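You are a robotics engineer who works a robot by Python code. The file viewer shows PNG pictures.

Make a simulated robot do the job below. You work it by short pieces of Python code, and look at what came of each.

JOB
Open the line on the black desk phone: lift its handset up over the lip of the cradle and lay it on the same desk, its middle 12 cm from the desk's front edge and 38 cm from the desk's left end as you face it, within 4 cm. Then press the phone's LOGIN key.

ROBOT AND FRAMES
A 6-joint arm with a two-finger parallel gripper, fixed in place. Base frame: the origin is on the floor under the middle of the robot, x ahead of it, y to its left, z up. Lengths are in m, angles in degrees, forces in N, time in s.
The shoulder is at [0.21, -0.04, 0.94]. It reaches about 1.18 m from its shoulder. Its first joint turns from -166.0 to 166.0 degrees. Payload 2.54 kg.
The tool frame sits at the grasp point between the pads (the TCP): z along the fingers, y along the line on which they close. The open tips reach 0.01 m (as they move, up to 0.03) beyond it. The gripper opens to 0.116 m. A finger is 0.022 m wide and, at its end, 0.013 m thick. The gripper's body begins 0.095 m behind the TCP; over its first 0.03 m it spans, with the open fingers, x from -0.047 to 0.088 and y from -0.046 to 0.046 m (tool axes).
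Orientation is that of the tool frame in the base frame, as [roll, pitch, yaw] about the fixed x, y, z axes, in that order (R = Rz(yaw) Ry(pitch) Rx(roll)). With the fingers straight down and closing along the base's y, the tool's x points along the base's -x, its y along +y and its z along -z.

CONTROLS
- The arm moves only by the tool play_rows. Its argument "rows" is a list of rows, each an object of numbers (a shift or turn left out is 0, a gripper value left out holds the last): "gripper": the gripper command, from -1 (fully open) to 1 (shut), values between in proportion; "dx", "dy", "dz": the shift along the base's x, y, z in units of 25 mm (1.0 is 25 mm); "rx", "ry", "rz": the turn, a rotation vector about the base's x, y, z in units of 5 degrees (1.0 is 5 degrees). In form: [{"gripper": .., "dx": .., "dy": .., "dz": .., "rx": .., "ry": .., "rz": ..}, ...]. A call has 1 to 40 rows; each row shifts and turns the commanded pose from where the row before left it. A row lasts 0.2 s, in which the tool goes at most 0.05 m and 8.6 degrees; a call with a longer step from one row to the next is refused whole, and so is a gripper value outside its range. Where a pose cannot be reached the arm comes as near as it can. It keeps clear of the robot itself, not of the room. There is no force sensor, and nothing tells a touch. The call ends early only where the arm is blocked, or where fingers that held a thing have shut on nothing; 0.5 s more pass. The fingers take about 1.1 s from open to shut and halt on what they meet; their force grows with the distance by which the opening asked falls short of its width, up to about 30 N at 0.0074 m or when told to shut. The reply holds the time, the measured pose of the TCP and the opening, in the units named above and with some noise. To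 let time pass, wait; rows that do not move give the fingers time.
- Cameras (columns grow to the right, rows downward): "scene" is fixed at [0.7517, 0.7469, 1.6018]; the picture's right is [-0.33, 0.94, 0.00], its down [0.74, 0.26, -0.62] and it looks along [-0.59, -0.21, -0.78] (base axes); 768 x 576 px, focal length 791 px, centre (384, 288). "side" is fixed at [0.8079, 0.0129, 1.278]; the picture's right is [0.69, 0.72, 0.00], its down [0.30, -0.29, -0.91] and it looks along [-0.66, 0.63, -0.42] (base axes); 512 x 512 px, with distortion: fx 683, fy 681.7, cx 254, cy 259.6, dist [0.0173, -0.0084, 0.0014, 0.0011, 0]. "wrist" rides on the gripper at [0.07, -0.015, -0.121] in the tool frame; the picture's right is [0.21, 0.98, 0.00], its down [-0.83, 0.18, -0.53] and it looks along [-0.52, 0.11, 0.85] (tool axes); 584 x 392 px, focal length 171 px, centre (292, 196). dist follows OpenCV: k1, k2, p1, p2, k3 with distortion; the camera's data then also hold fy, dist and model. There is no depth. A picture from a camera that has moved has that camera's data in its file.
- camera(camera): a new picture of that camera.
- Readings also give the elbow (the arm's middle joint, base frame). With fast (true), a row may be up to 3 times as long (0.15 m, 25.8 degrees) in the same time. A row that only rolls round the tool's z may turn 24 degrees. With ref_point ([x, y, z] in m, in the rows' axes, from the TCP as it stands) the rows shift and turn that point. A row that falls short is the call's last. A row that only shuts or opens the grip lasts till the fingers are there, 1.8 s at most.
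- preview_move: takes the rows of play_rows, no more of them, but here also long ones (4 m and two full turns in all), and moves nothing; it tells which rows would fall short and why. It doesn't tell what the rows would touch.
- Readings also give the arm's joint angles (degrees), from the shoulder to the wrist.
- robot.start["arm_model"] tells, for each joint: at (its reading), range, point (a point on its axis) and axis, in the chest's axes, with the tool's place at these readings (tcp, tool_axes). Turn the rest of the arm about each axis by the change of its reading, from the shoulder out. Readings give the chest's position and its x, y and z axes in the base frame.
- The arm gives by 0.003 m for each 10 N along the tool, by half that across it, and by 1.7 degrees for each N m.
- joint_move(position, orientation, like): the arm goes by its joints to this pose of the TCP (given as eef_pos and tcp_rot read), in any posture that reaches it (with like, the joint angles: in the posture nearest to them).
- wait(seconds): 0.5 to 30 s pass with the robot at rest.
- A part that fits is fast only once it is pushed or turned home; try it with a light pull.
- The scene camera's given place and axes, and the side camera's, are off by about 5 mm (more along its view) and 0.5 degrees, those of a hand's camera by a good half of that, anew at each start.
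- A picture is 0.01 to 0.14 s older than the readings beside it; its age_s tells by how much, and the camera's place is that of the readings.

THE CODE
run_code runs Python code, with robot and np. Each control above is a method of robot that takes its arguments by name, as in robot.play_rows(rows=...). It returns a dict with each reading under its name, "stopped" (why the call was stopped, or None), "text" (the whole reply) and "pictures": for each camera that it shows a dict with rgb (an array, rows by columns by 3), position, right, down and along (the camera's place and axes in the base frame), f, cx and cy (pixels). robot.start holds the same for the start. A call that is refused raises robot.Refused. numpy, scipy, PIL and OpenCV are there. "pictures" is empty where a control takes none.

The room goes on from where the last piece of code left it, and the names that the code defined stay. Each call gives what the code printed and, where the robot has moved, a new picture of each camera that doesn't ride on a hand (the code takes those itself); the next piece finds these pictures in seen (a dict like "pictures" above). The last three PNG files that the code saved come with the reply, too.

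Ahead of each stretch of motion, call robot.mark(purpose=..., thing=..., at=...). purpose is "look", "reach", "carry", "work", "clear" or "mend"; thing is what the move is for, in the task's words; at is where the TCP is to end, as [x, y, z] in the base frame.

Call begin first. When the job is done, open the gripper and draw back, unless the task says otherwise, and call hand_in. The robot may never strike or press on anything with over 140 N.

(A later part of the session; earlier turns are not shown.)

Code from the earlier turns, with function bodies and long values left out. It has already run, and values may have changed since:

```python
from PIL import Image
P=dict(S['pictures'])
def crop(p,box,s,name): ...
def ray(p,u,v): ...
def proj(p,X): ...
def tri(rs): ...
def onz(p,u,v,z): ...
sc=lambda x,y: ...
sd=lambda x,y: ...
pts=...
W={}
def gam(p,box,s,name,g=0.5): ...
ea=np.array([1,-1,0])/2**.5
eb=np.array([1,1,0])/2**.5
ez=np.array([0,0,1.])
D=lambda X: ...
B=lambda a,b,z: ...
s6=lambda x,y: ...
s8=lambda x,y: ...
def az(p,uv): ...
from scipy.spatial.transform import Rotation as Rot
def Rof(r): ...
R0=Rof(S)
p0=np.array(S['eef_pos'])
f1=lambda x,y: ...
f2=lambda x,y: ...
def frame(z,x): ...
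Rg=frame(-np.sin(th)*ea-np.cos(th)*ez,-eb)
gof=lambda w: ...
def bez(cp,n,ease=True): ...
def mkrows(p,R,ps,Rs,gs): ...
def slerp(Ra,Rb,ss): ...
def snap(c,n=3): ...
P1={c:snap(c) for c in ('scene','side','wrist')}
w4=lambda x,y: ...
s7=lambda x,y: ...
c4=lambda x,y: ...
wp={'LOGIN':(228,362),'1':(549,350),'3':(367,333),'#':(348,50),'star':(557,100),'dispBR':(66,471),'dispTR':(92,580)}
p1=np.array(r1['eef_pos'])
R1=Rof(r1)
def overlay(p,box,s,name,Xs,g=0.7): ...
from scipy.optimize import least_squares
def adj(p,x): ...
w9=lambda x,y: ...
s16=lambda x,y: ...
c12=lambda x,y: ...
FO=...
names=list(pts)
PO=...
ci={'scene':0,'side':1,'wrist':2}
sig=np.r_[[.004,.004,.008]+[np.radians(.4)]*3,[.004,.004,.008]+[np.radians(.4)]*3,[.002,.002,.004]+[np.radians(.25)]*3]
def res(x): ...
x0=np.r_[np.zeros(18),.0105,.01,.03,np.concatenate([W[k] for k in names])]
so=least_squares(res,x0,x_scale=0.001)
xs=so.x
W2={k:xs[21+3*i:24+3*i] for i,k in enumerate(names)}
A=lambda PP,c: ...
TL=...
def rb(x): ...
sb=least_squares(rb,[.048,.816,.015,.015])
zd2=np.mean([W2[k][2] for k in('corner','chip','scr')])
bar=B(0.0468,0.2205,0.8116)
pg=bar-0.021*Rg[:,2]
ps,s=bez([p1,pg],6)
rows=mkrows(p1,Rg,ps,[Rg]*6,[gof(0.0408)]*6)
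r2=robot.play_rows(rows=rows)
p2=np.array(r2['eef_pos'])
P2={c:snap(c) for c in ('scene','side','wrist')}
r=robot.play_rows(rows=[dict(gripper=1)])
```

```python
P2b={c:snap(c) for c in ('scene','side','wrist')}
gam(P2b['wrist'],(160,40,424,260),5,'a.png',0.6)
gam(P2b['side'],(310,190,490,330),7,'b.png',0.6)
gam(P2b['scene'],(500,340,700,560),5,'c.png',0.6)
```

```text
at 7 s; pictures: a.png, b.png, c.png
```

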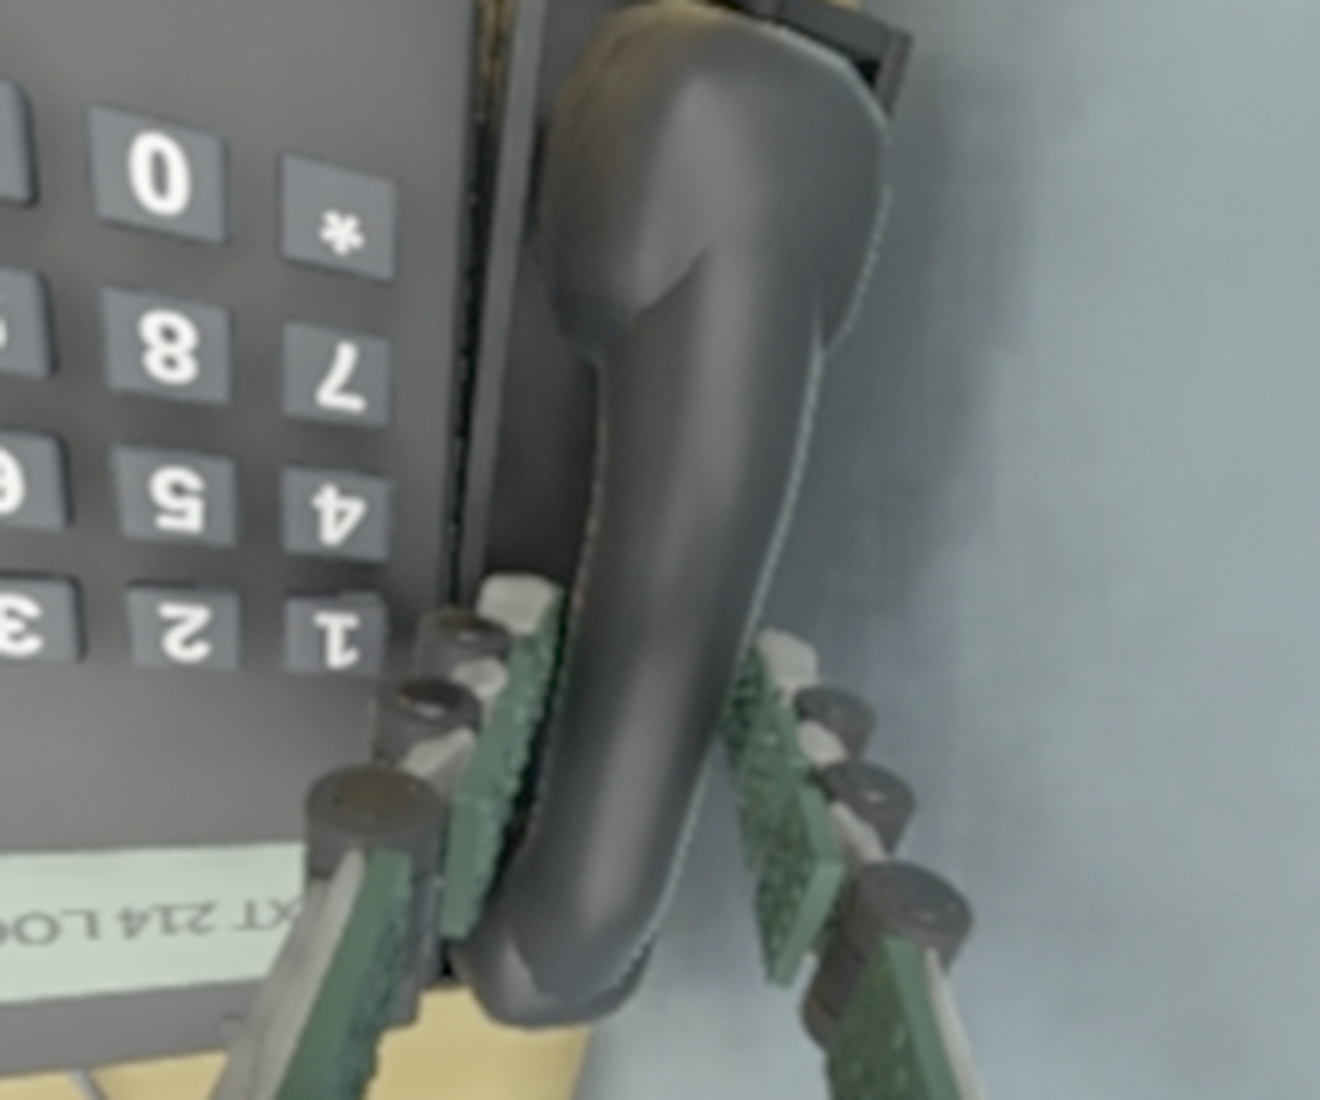

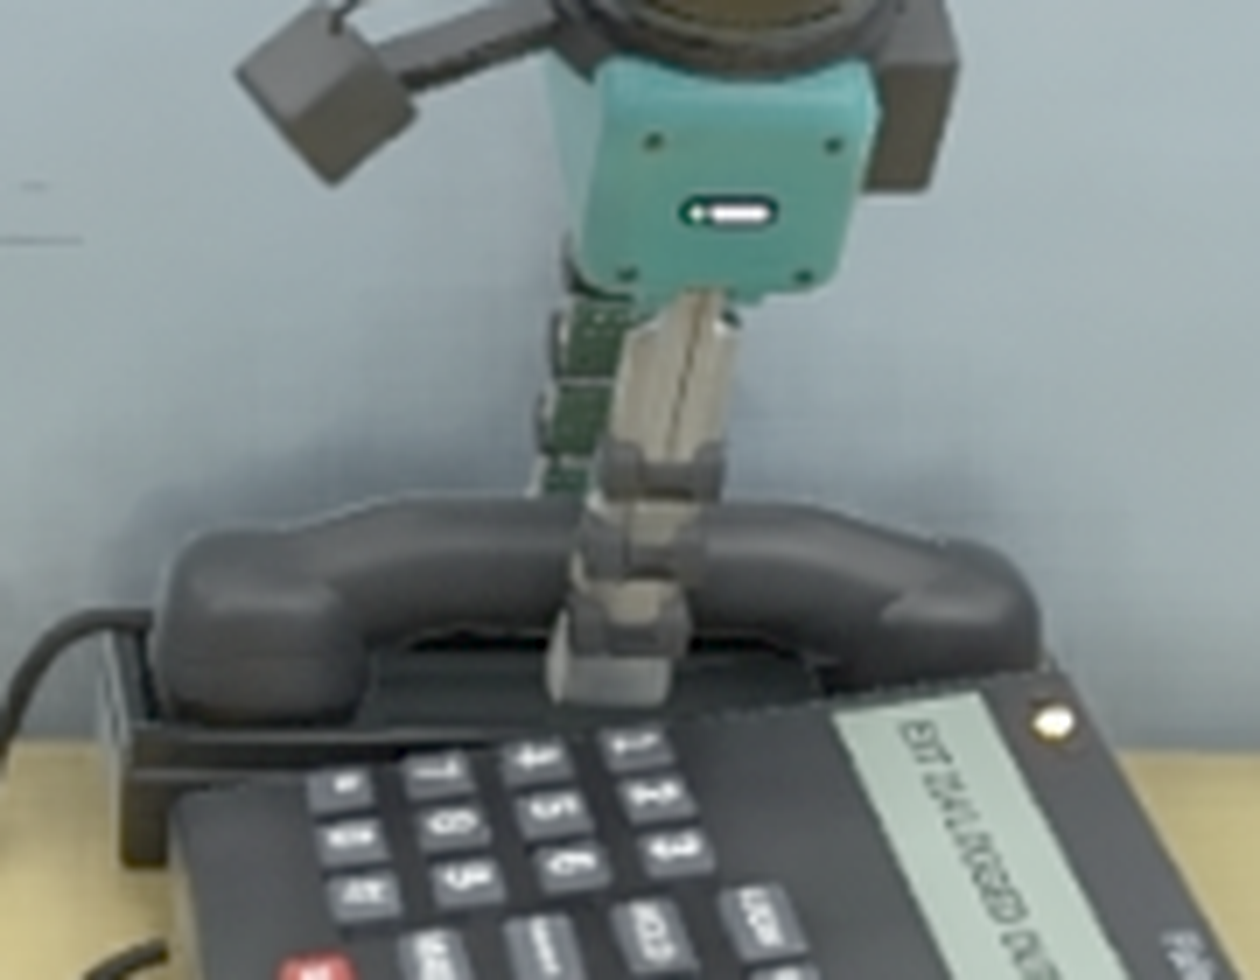

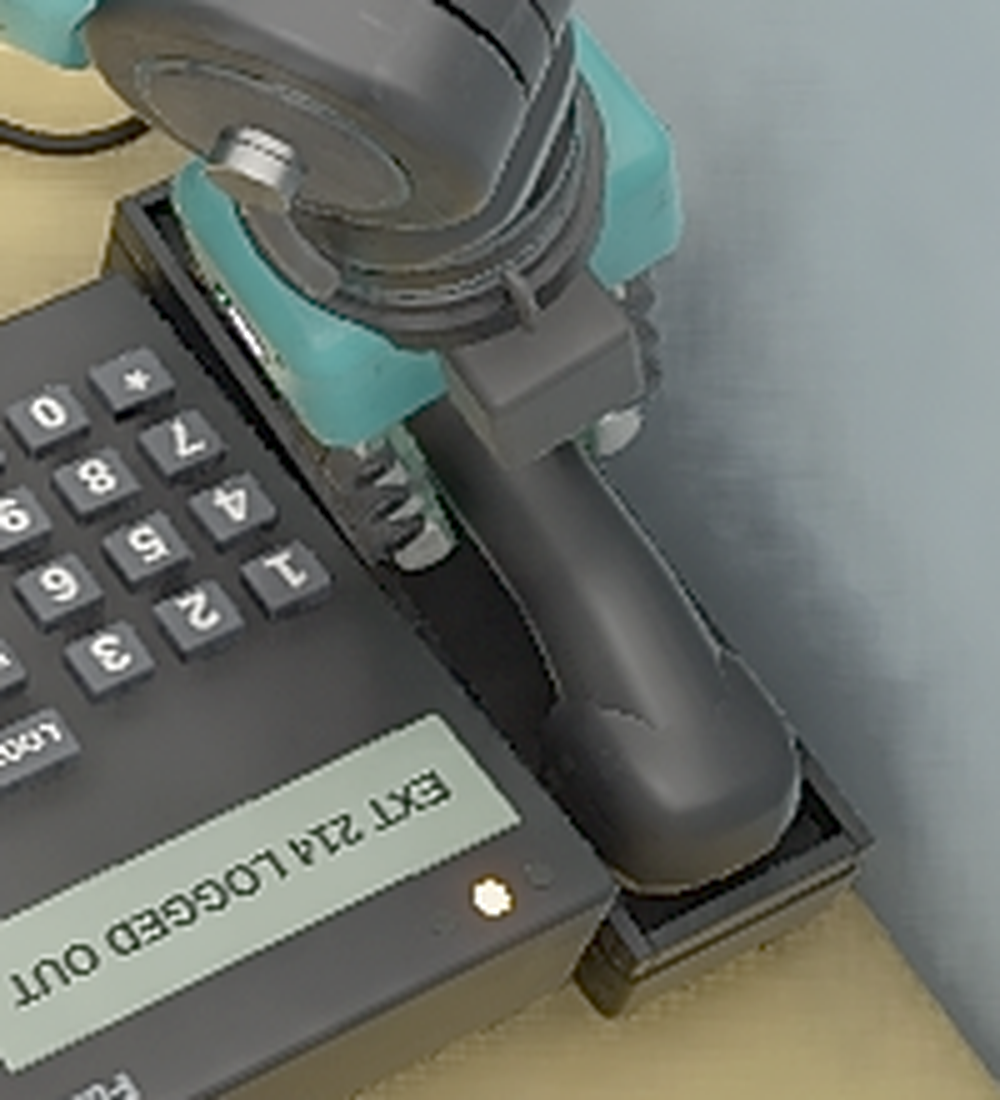

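```python
lift=pg+0.064*ez+0.008*ea
goal=B(0.387,0.121,0.805)
robot.mark(purpose='carry',thing='handset',at=[float(x) for x in goal])
ps,s=bez([pg,pg+0.025*ez,pg+0.045*ez+0.002*ea,lift],6)
r3=robot.play_rows(rows=mkrows(pg,Rg,ps,[Rg]*6,[1]*6));print(r3['text'])
p3=np.array(r3['eef_pos']);print(D(p3),D(lift))
P3={c:snap(c) for c in ('scene','side','wrist')}
gam(P3['wrist'],(160,0,424,260),5,'a.png',0.6)
gam(P3['side'],(310,190,490,330),7,'b.png',0.6)
gam(P3['scene'],(500,300,720,560),5,'c.png',0.6)
```

```text
t: 8.7
eef_pos: [0.2854, 0.818, 0.8959]
tcp_rot: [160.0, -0.1, -134.9]
opening: 0.0329
joint angles: [-80.5, 47.8, 0.0, 106.3, 16.6, 78.5, 33.8]
elbow: [0.2631, 0.2854, 1.2381]
joints allow a turn about the tool's z of: [130.0, -200.0]
chest position: [0.2106, 0.0027, 0.9384]
chest axes: [[1.0, 0.0, -0.0006], [0.0, 1.0, -0.0022], [0.0006, 0.0022, 1.0]]
[0.0639 0.2209 0.8959] [0.062  0.2205 0.8953]
at 9 s; pictures: scene, side, a.png, b.png, c.png
```

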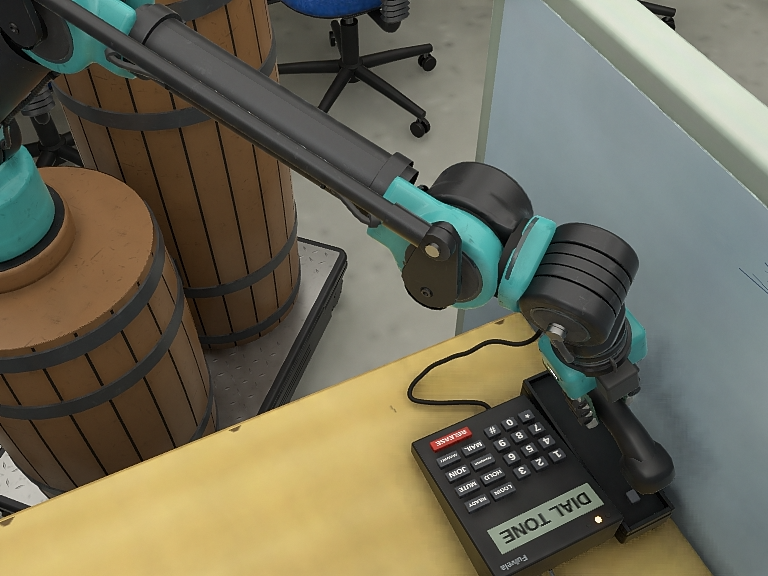

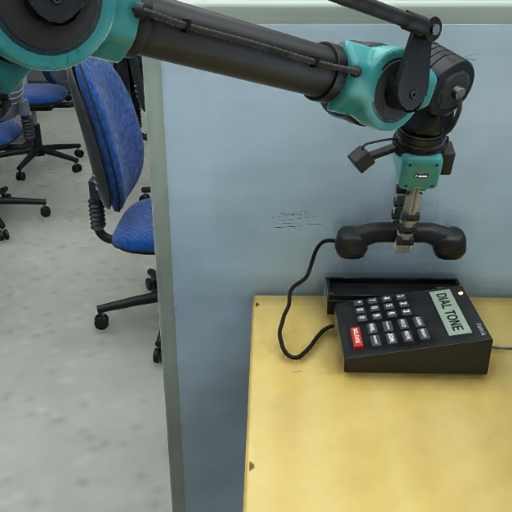

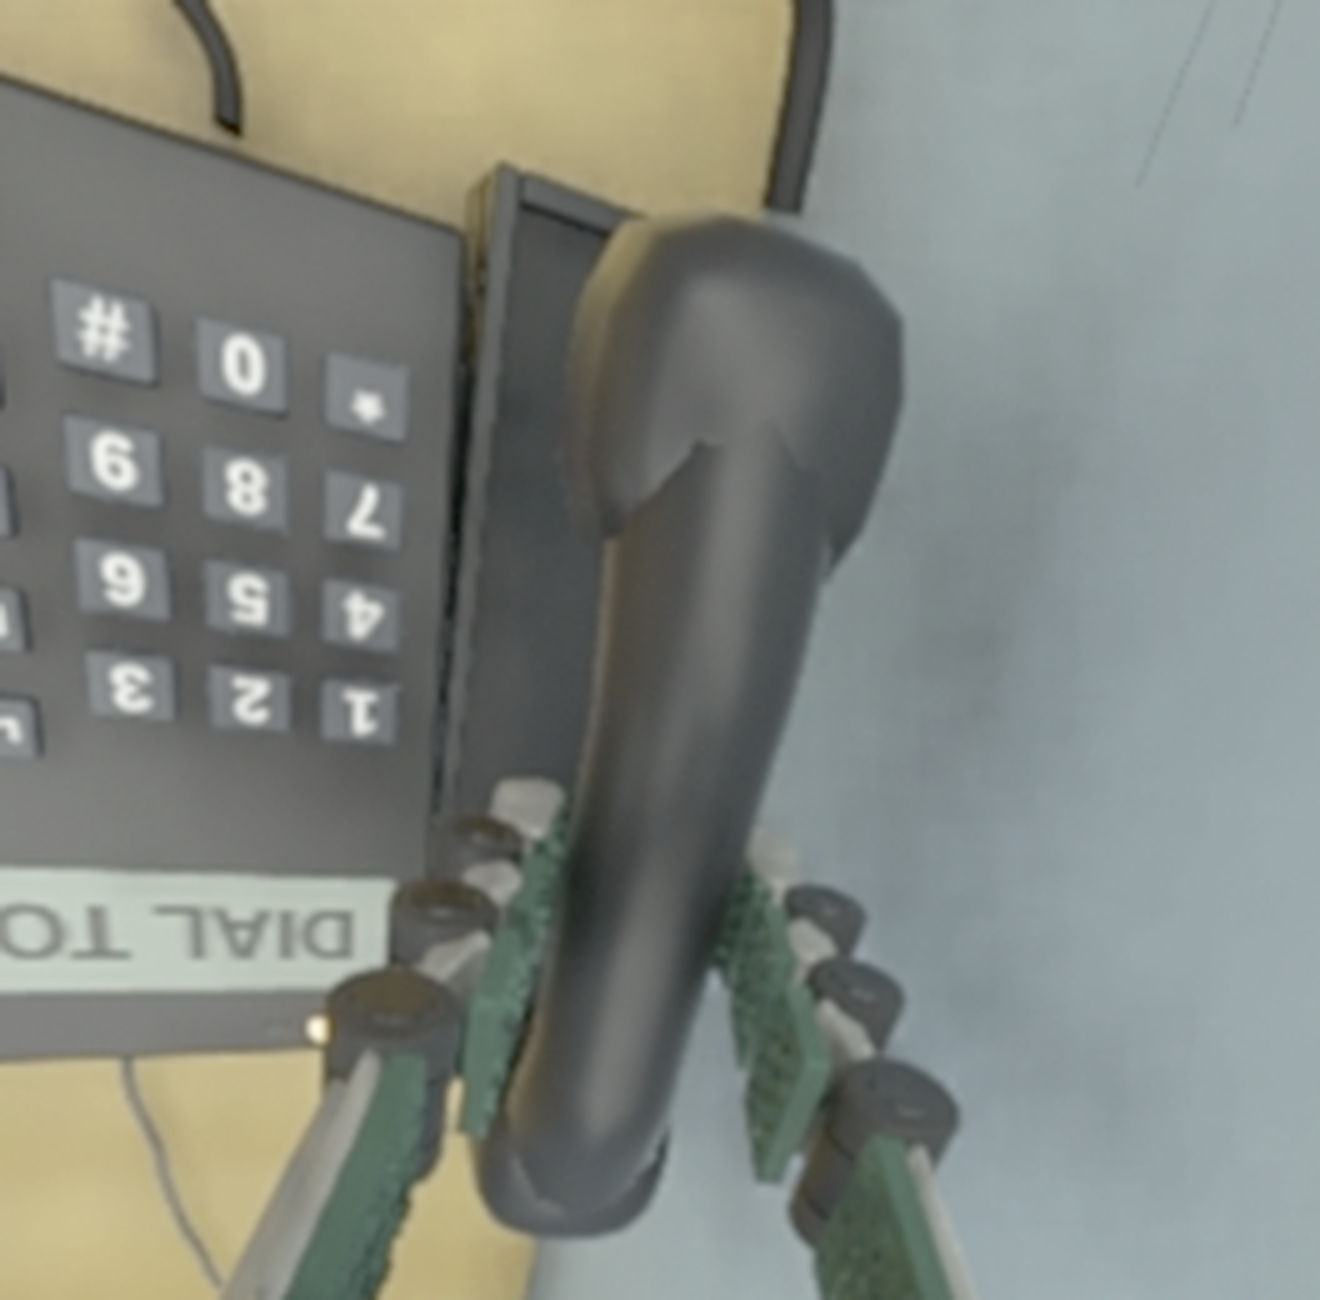

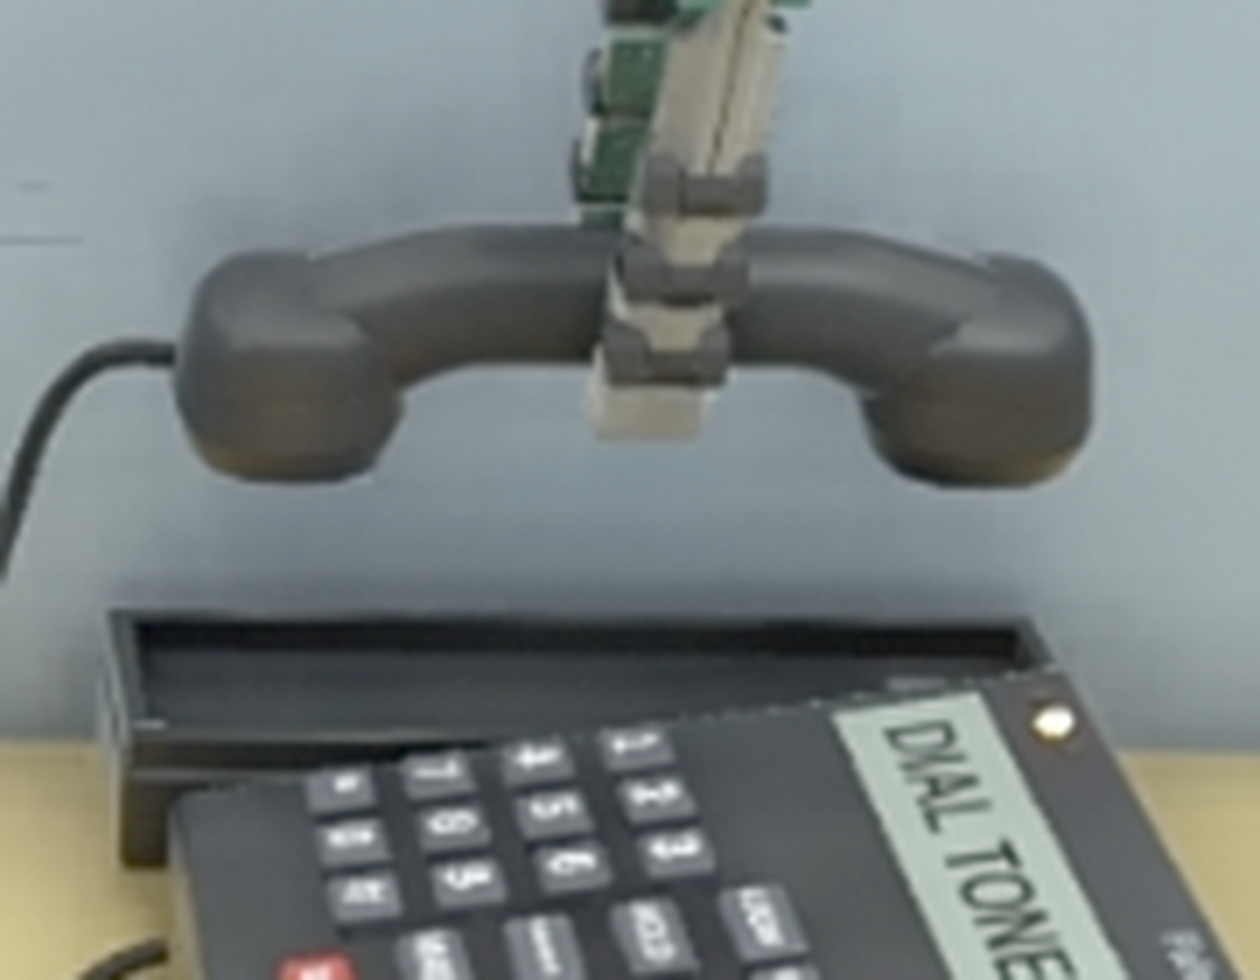

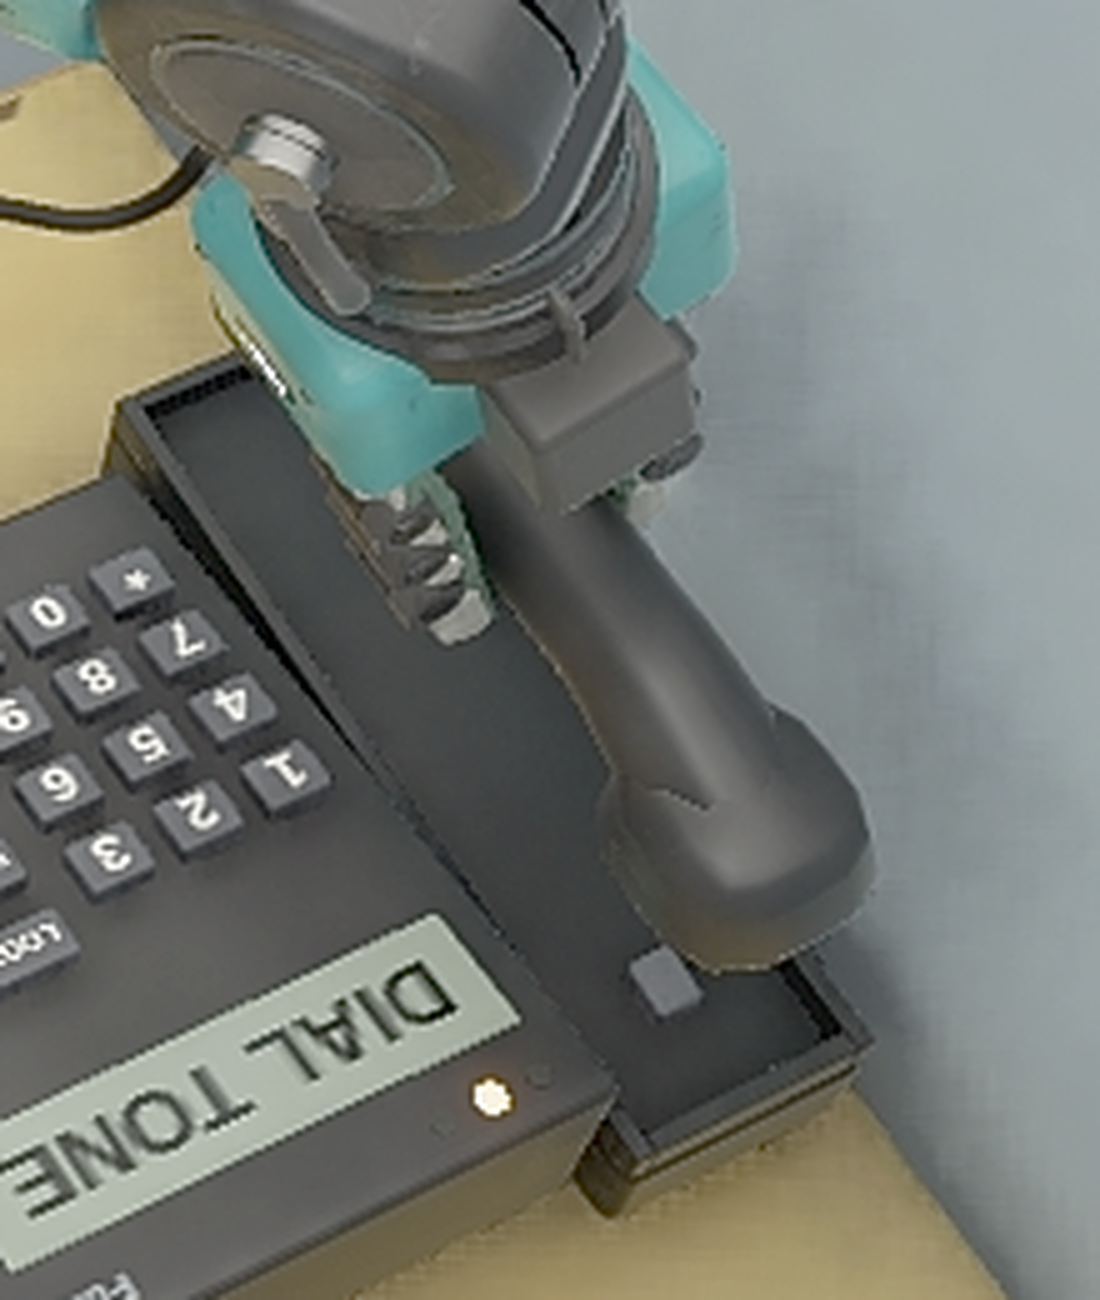

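```python
R3=Rof(r3)
w5=lambda x,y:(160+x/5,y/5); s7b=lambda x,y:(310+x/7,190+y/7); c5=lambda x,y:(500+x/5,300+y/5)
TL=[(A(P3,'scene'),c5(545,650)),(A(P3,'scene'),c5(690,590)),(A(P3,'side'),s7b(540,225)),(A(P3,'side'),s7b(560,364)),(A(P3,'wrist'),w5(590,720)),(A(P3,'wrist'),w5(778,730))]
sb=least_squares(rb,[.056,.876,.015,.015]);print(sb.x,sb.fun)
barc=B(sb.x[0],.2205,sb.x[1]);print('bar in tool',R3.T@(barc-p3))
def x2(l):
    M=[];y=[]
    for p,uv in l:
        oo,d=az(p,uv);n=np.array([d[2],-d[0]]);n/=np.linalg.norm(n);M.append(n);y.append(n@oo[[0,2]])
    return np.linalg.lstsq(np.array(M),np.array(y),rcond=None)[0]
c=x2([(A(P3,'wrist'),w5(785,205)),(A(P3,'side'),s7b(165,353))]);print('cord',c,R3.T@(B(c[0],.12,c[1])-p3),'roll',np.degrees(np.arctan2(sb.x[0]-c[0],sb.x[1]-c[1])))
# earpiece silhouettes in wrist: y/z slope in tool
for uv in [w5(566,400),w5(905,380),w5(865,510),w5(470,1120),w5(668,1160)]:
    o,d=ray(A(P3,'wrist'),*uv);o=R3.T@(o-p3);d=R3.T@d;print([o+d*(z-o[2])/d[2] for z in(.03,.048)])
# ends in b
for uv in [s7b(175,365),s7b(1094,380)]:
    o,d=az(A(P3,'side'),uv);print(o+d*(0.049-o[0])/d[0])
# cradle heights
for uv in [s7b(130,730),s7b(130,772),s7b(130,866)]:
    o,d=az(A(P3,'side'),uv);print(o+d*(0.0766-o[0])/d[0])
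for uv in [s7b(500,612),s7b(500,622),s7b(500,654)]:
    o,d=az(A(P3,'side'),uv);print(o+d*(0.019-o[0])/d[0])
X,e=tri([ray(A(P,'scene'),470/2,858/2),ray(A(P,'side'),628/2.5,1165/2.5)]);print('chip2',D(X),e)
for p,uv in [(A(P,'scene'),(390,362)),(A(P,'scene'),(0,518)),(A(P,'side'),(608/2.5,1279/2.5))]:print(D(onz(p,*uv,zd2)))
gam(P3['wrist'],(0,0,584,392),2.5,'a.png',0.6)
```

```text
[0.0576 0.8808 0.0152 0.0146] [-0.4464  1.1379  0.0411  0.0705  0.3818 -1.1849]
bar in tool [0.0004 0.0008 0.0164]
cord [0.0542 0.8653] [ 0.1008 -0.0013  0.0323] roll 12.06807744744352
[array([ 0.0696, -0.0264,  0.03  ]), array([ 0.0698, -0.0281,  0.048 ])]
[array([0.0825, 0.021 , 0.03  ]), array([0.0842, 0.025 , 0.048 ])]
[array([0.0657, 0.021 , 0.03  ]), array([0.0653, 0.025 , 0.048 ])]
[array([-0.0728, -0.0263,  0.03  ]), array([-0.0896, -0.028 ,  0.048 ])]
[array([-0.0753,  0.0216,  0.03  ]), array([-0.0925,  0.0257,  0.048 ])]
[0.049  0.1255 0.8602]
[0.049  0.3227 0.8579]
[0.0766 0.1168 0.7854]
[0.0766 0.1173 0.775 ]
[0.0766 0.1183 0.7515]
[0.019  0.2055 0.786 ]
[0.019  0.2057 0.7834]
[0.019  0.2063 0.7752]
chip2 [0.4123 0.0064 0.749 ] [np.float64(2.3992130886372785e-05), np.float64(2.3992130886476438e-05)]
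[ 0.2005 -0.0001  0.7464]
[ 0.6877 -0.0034  0.7464]
[ 0.476  -0.0003  0.7464]
at 9 s; pictures: a.png
```

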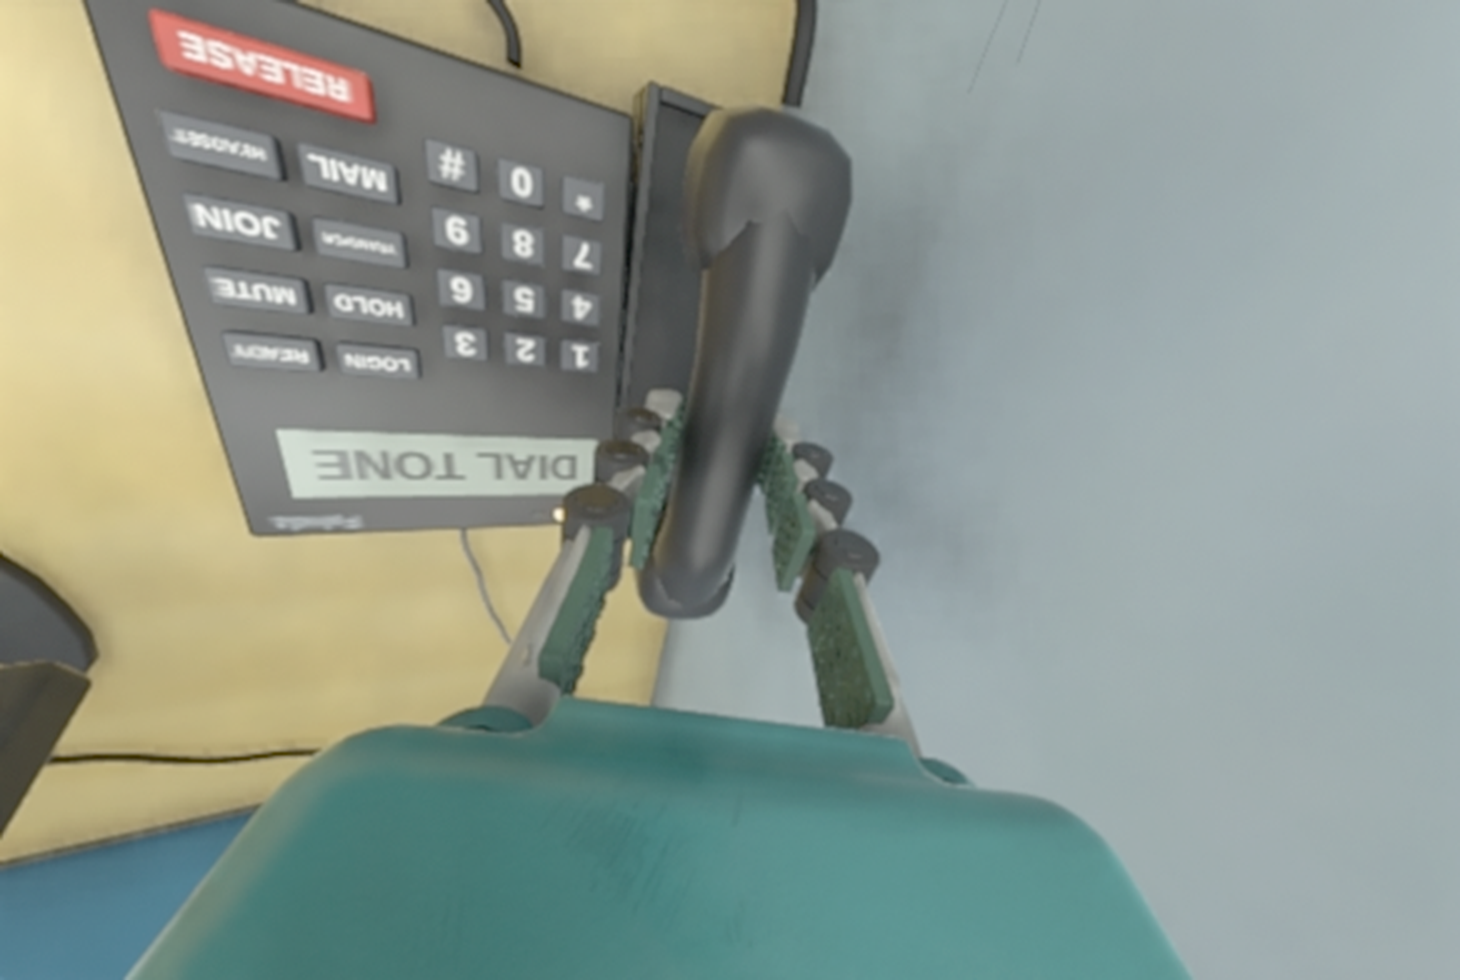

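```python
for uv in [s7b(290,483),s7b(985,488)]:
    o,d=ray(A(P3,'side'),*uv);o=R3.T@(o-p3);d=R3.T@d;print([o+d*(y-o[1])/d[1] for y in(-.018,-.022)])
o,d=az(A(P3,'wrist'),(52/2.5,662/2.5));mon=[o+d*(z-o[2])/d[2] for z in(.8,.85,.9)];print('monitor corner',mon)
Rv=frame(-ez,-eb);Rp=Rot.from_rotvec(np.radians(-45)*ez).as_matrix()@Rv
goal=B(0.386,0.119,0.803)
ps,s=bez([p3,B(0.20,0.17,0.915),B(0.386,0.119,0.93),goal+0.06*ez,goal+0.006*ez],14)
ps=np.vstack([ps,goal+0.0025*ez,goal]);s=np.r_[s,1,1]
Rs=slerp(Rg,Rp,np.clip(s/0.85,0,1))
rows=mkrows(p3,Rg,ps,Rs,[1]*16)
for q,Q in zip(ps,Rs):print(D(q),D(q+Q@np.array([.1,0,.054])),D(q+Q@np.array([-.1,0,.054])))
pv=robot.preview_move(rows=rows)['text'];print(pv)
assert 'every row' in pv and mon[1][1]>0.36
robot.mark(purpose='carry',thing='handset',at=[float(x) for x in goal])
r4=robot.play_rows(rows=rows);print(r4['text'])
p4=np.array(r4['eef_pos']);print(D(p4))
P4={c:snap(c) for c in ('scene','side','wrist')}
gam(P4['wrist'],(0,0,584,392),2.5,'a.png',0.7)
gam(P4['side'],(240,300,460,512),6,'b.png',0.7)
gam(P4['scene'],(160,330,460,576),4,'c.png',0.7)
```

```text
[array([ 0.0707, -0.018 ,  0.0548]), array([ 0.0714, -0.022 ,  0.0508])]
[array([-0.0779, -0.018 ,  0.0549]), array([-0.0764, -0.022 ,  0.0509])]
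monitor corner [array([0.3227, 0.3854, 0.8   ]), array([0.2725, 0.3287, 0.85  ]), array([0.2224, 0.2721, 0.9   ])]
[0.0686 0.2192 0.8965] [0.0492 0.1193 0.8459] [0.0515 0.3193 0.8455]
[0.0826 0.214  0.8984] [0.0605 0.1146 0.8481] [0.0698 0.3143 0.8466]
[0.1061 0.2057 0.9014] [0.0795 0.1071 0.8515] [0.1004 0.306  0.8483]
[0.1392 0.1944 0.9049] [0.1064 0.0975 0.8554] [0.1434 0.294  0.8503]
[0.1765 0.1821 0.9079] [0.1369 0.0877 0.8585] [0.1918 0.2799 0.8521]
[0.2139 0.1701 0.9095] [0.1679 0.0788 0.8599] [0.2402 0.2652 0.853 ]
[0.2515 0.1585 0.9091] [0.1993 0.0708 0.8591] [0.2884 0.2497 0.8523]
[0.2891 0.1471 0.9059] [0.231  0.0637 0.8551] [0.3362 0.2337 0.8493]
[0.326  0.1362 0.8979] [0.2625 0.0575 0.846 ] [0.3829 0.2171 0.8419]
[0.3599 0.1264 0.8809] [0.2915 0.0528 0.8277] [0.426  0.2008 0.8261]
[0.3804 0.1206 0.8535] [0.3097 0.0499 0.7995] [0.4511 0.1913 0.7995]
[0.3855 0.1191 0.8291] [0.3148 0.0484 0.7751] [0.4562 0.1899 0.7751]
[0.386 0.119 0.814] [0.3153 0.0483 0.76  ] [0.4567 0.1897 0.76  ]
[0.386 0.119 0.809] [0.3153 0.0483 0.755 ] [0.4567 0.1897 0.755 ]
[0.386  0.119  0.8055] [0.3153 0.0483 0.7515] [0.4567 0.1897 0.7515]
[0.386 0.119 0.803] [0.3153 0.0483 0.749 ] [0.4567 0.1897 0.749 ]
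every row is in reach
Traceback (most recent call last):
  File "code15", line 13, in <module>
    assert 'every row' in pv and mon[1][1]>0.36
           ^^^^^^^^^^^^^^^^^^^^^^^^^^^^^^^^^^^^
AssertionError
at 9 s; pictures: scene, side
```

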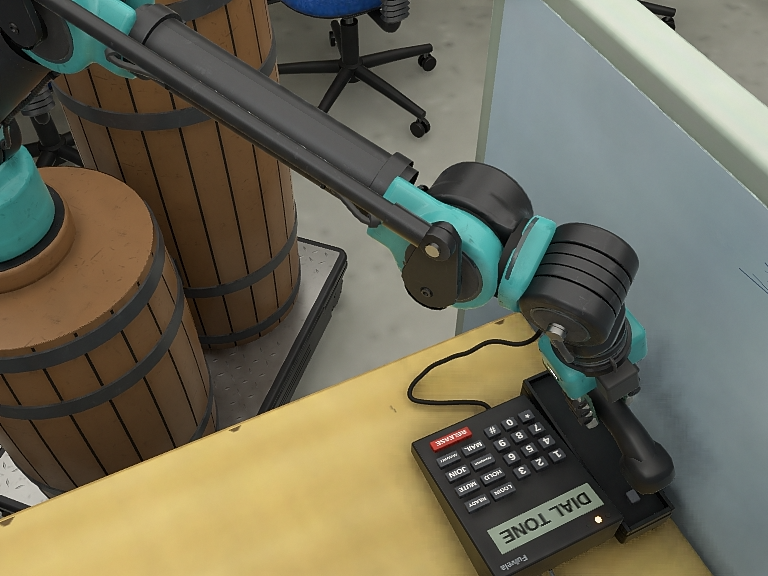

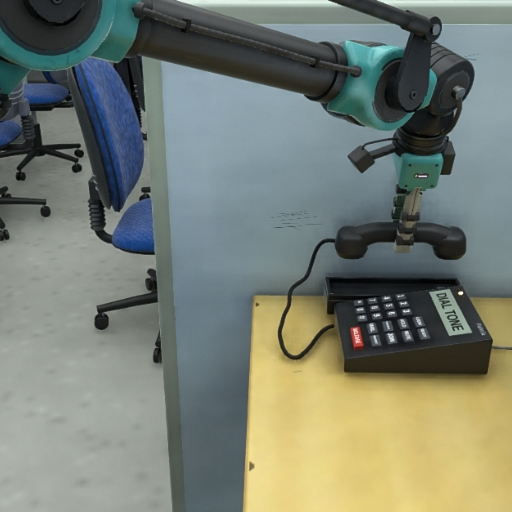

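```python
ims=[(255*(PP['wrist']['rgb'][160:392,0:200]/255.)**.6).astype(np.uint8) for PP in (P1,P2,P3)]
Image.fromarray(np.hstack(ims)).resize((1800,696),Image.LANCZOS).save('a.png')
for m in mon:print(m,proj(A(P,'side'),B(*m)),proj(A(P,'scene'),B(*m)))
for q,Q in zip(ps,Rs):
    e=q+Q@np.array([-.105,0,.03]);print(D(e),proj(A(P,'side'),e),proj(A(P,'scene'),e))
```

```text
[0.3227 0.3854 0.8   ] [575.3318 383.5538] [454.0163 695.3806]
[0.2725 0.3287 0.85  ] [518.982  324.5268] [475.4387 597.0408]
[0.2224 0.2721 0.9   ] [466.1976 269.1819] [496.5047 500.3373]
[0.0597 0.3242 0.8681] [470.0892 240.9212] [662.6152 490.8031]
[0.0778 0.3191 0.8692] [470.0071 245.1238] [644.7968 493.4789]
[0.1081 0.3106 0.8711] [469.8043 252.5423] [614.612 497.979]
[0.1507 0.2983 0.8734] [469.2778 263.9163] [571.3322 504.2873]
[0.1986 0.284  0.8753] [468.1851 278.2914] [521.517  511.2897]
[0.2464 0.269  0.8764] [466.3651 294.8312] [470.4686 518.2205]
[0.2941 0.2534 0.8759] [463.596  314.1922] [418.5256 525.1813]
[0.3413 0.2372 0.873 ] [459.6065 337.3932] [366.3103 532.4353]
[0.3874 0.2206 0.8658] [454.0256 366.1079] [315.1815 540.5372]
[0.4299 0.2043 0.8501] [446.3312 402.7984] [269.1064 550.4948]
[0.4546 0.1948 0.8235] [439.5416 439.8451] [245.3299 562.4343]
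[0.4597 0.1934 0.7991] [436.5995 462.6039] [243.4831 571.8402]
[0.4602 0.1932 0.784 ] [434.9664 474.6017] [245.0396 576.9471]
[0.4602 0.1932 0.779 ] [434.4372 478.4435] [245.7168 578.588 ]
[0.4602 0.1932 0.7755] [434.0705 481.1038] [246.1915 579.7215]
[0.4602 0.1932 0.773 ] [433.8097 482.9973] [246.5285 580.5265]
at 9 s; pictures: a.png
```

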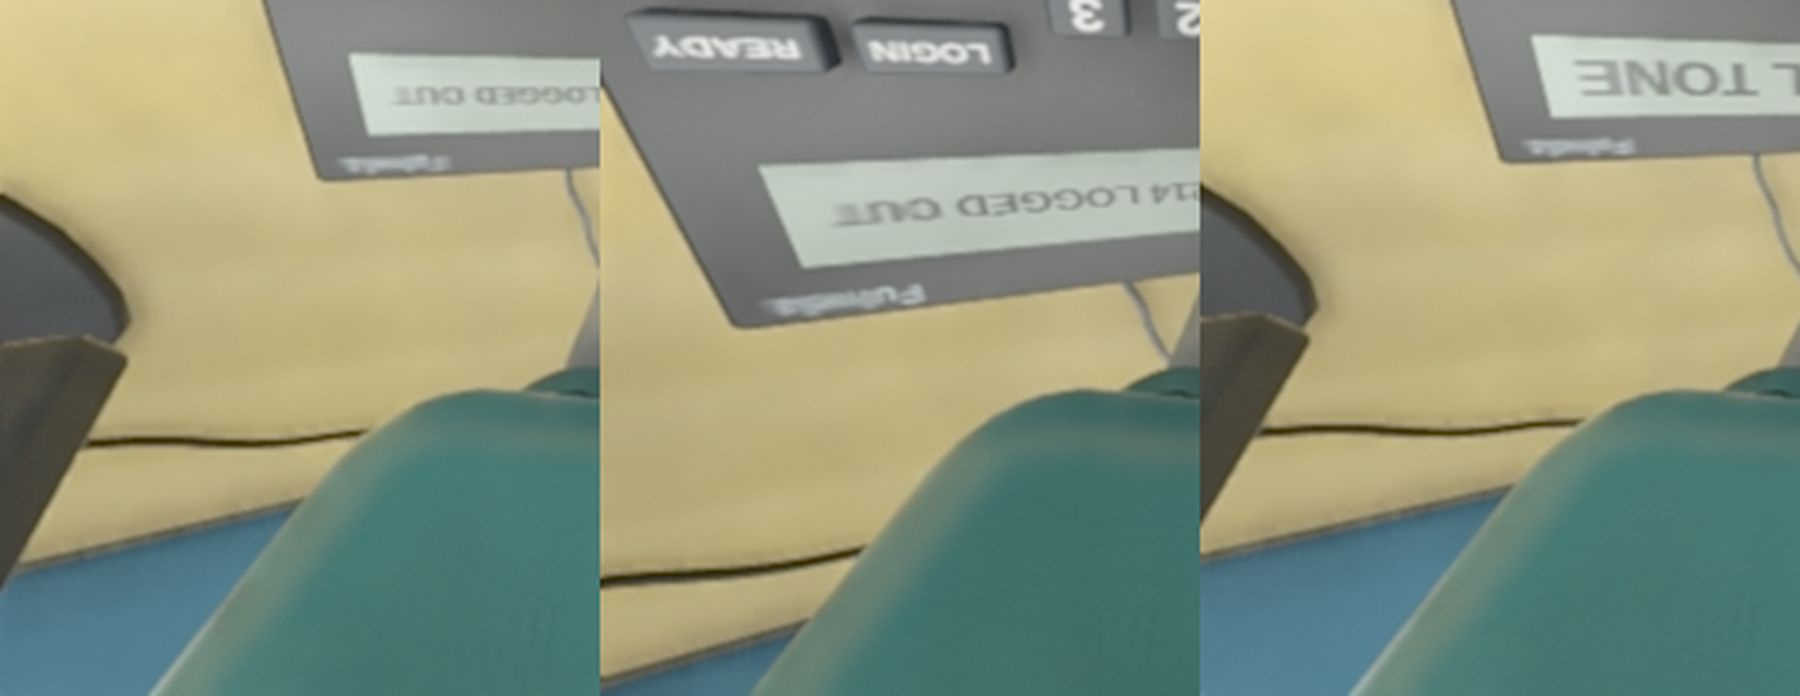

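```python
robot.mark(purpose='carry',thing='handset',at=[float(x) for x in goal])
r4=robot.play_rows(rows=rows);print(r4['text'])
p4=np.array(r4['eef_pos']);print(D(p4))
P4={c:snap(c) for c in ('scene','side','wrist')}
gam(P4['wrist'],(0,0,584,392),2.5,'a.png',0.7)
gam(P4['side'],(240,300,460,512),6,'b.png',0.7)
gam(P4['scene'],(160,330,460,576),4,'c.png',0.7)
```

```text
t: 12.2
eef_pos: [0.4397, 0.5188, 0.8026]
tcp_rot: [179.9, -0.5, 179.9]
opening: 0.0315
joint angles: [-67.5, 29.9, 0.0, 134.5, 0.4, 90.0, 67.5]
elbow: [0.2951, 0.166, 1.3296]
joints allow a turn about the tool's z of: [100.0, -240.0]
chest position: [0.2103, 0.0015, 0.9385]
chest axes: [[1.0, 0.0, -0.0007], [0.0, 1.0, -0.0015], [0.0007, 0.0015, 1.0]]
[0.3846 0.1184 0.8026]
at 12 s; pictures: scene, side, a.png, b.png, c.png
```

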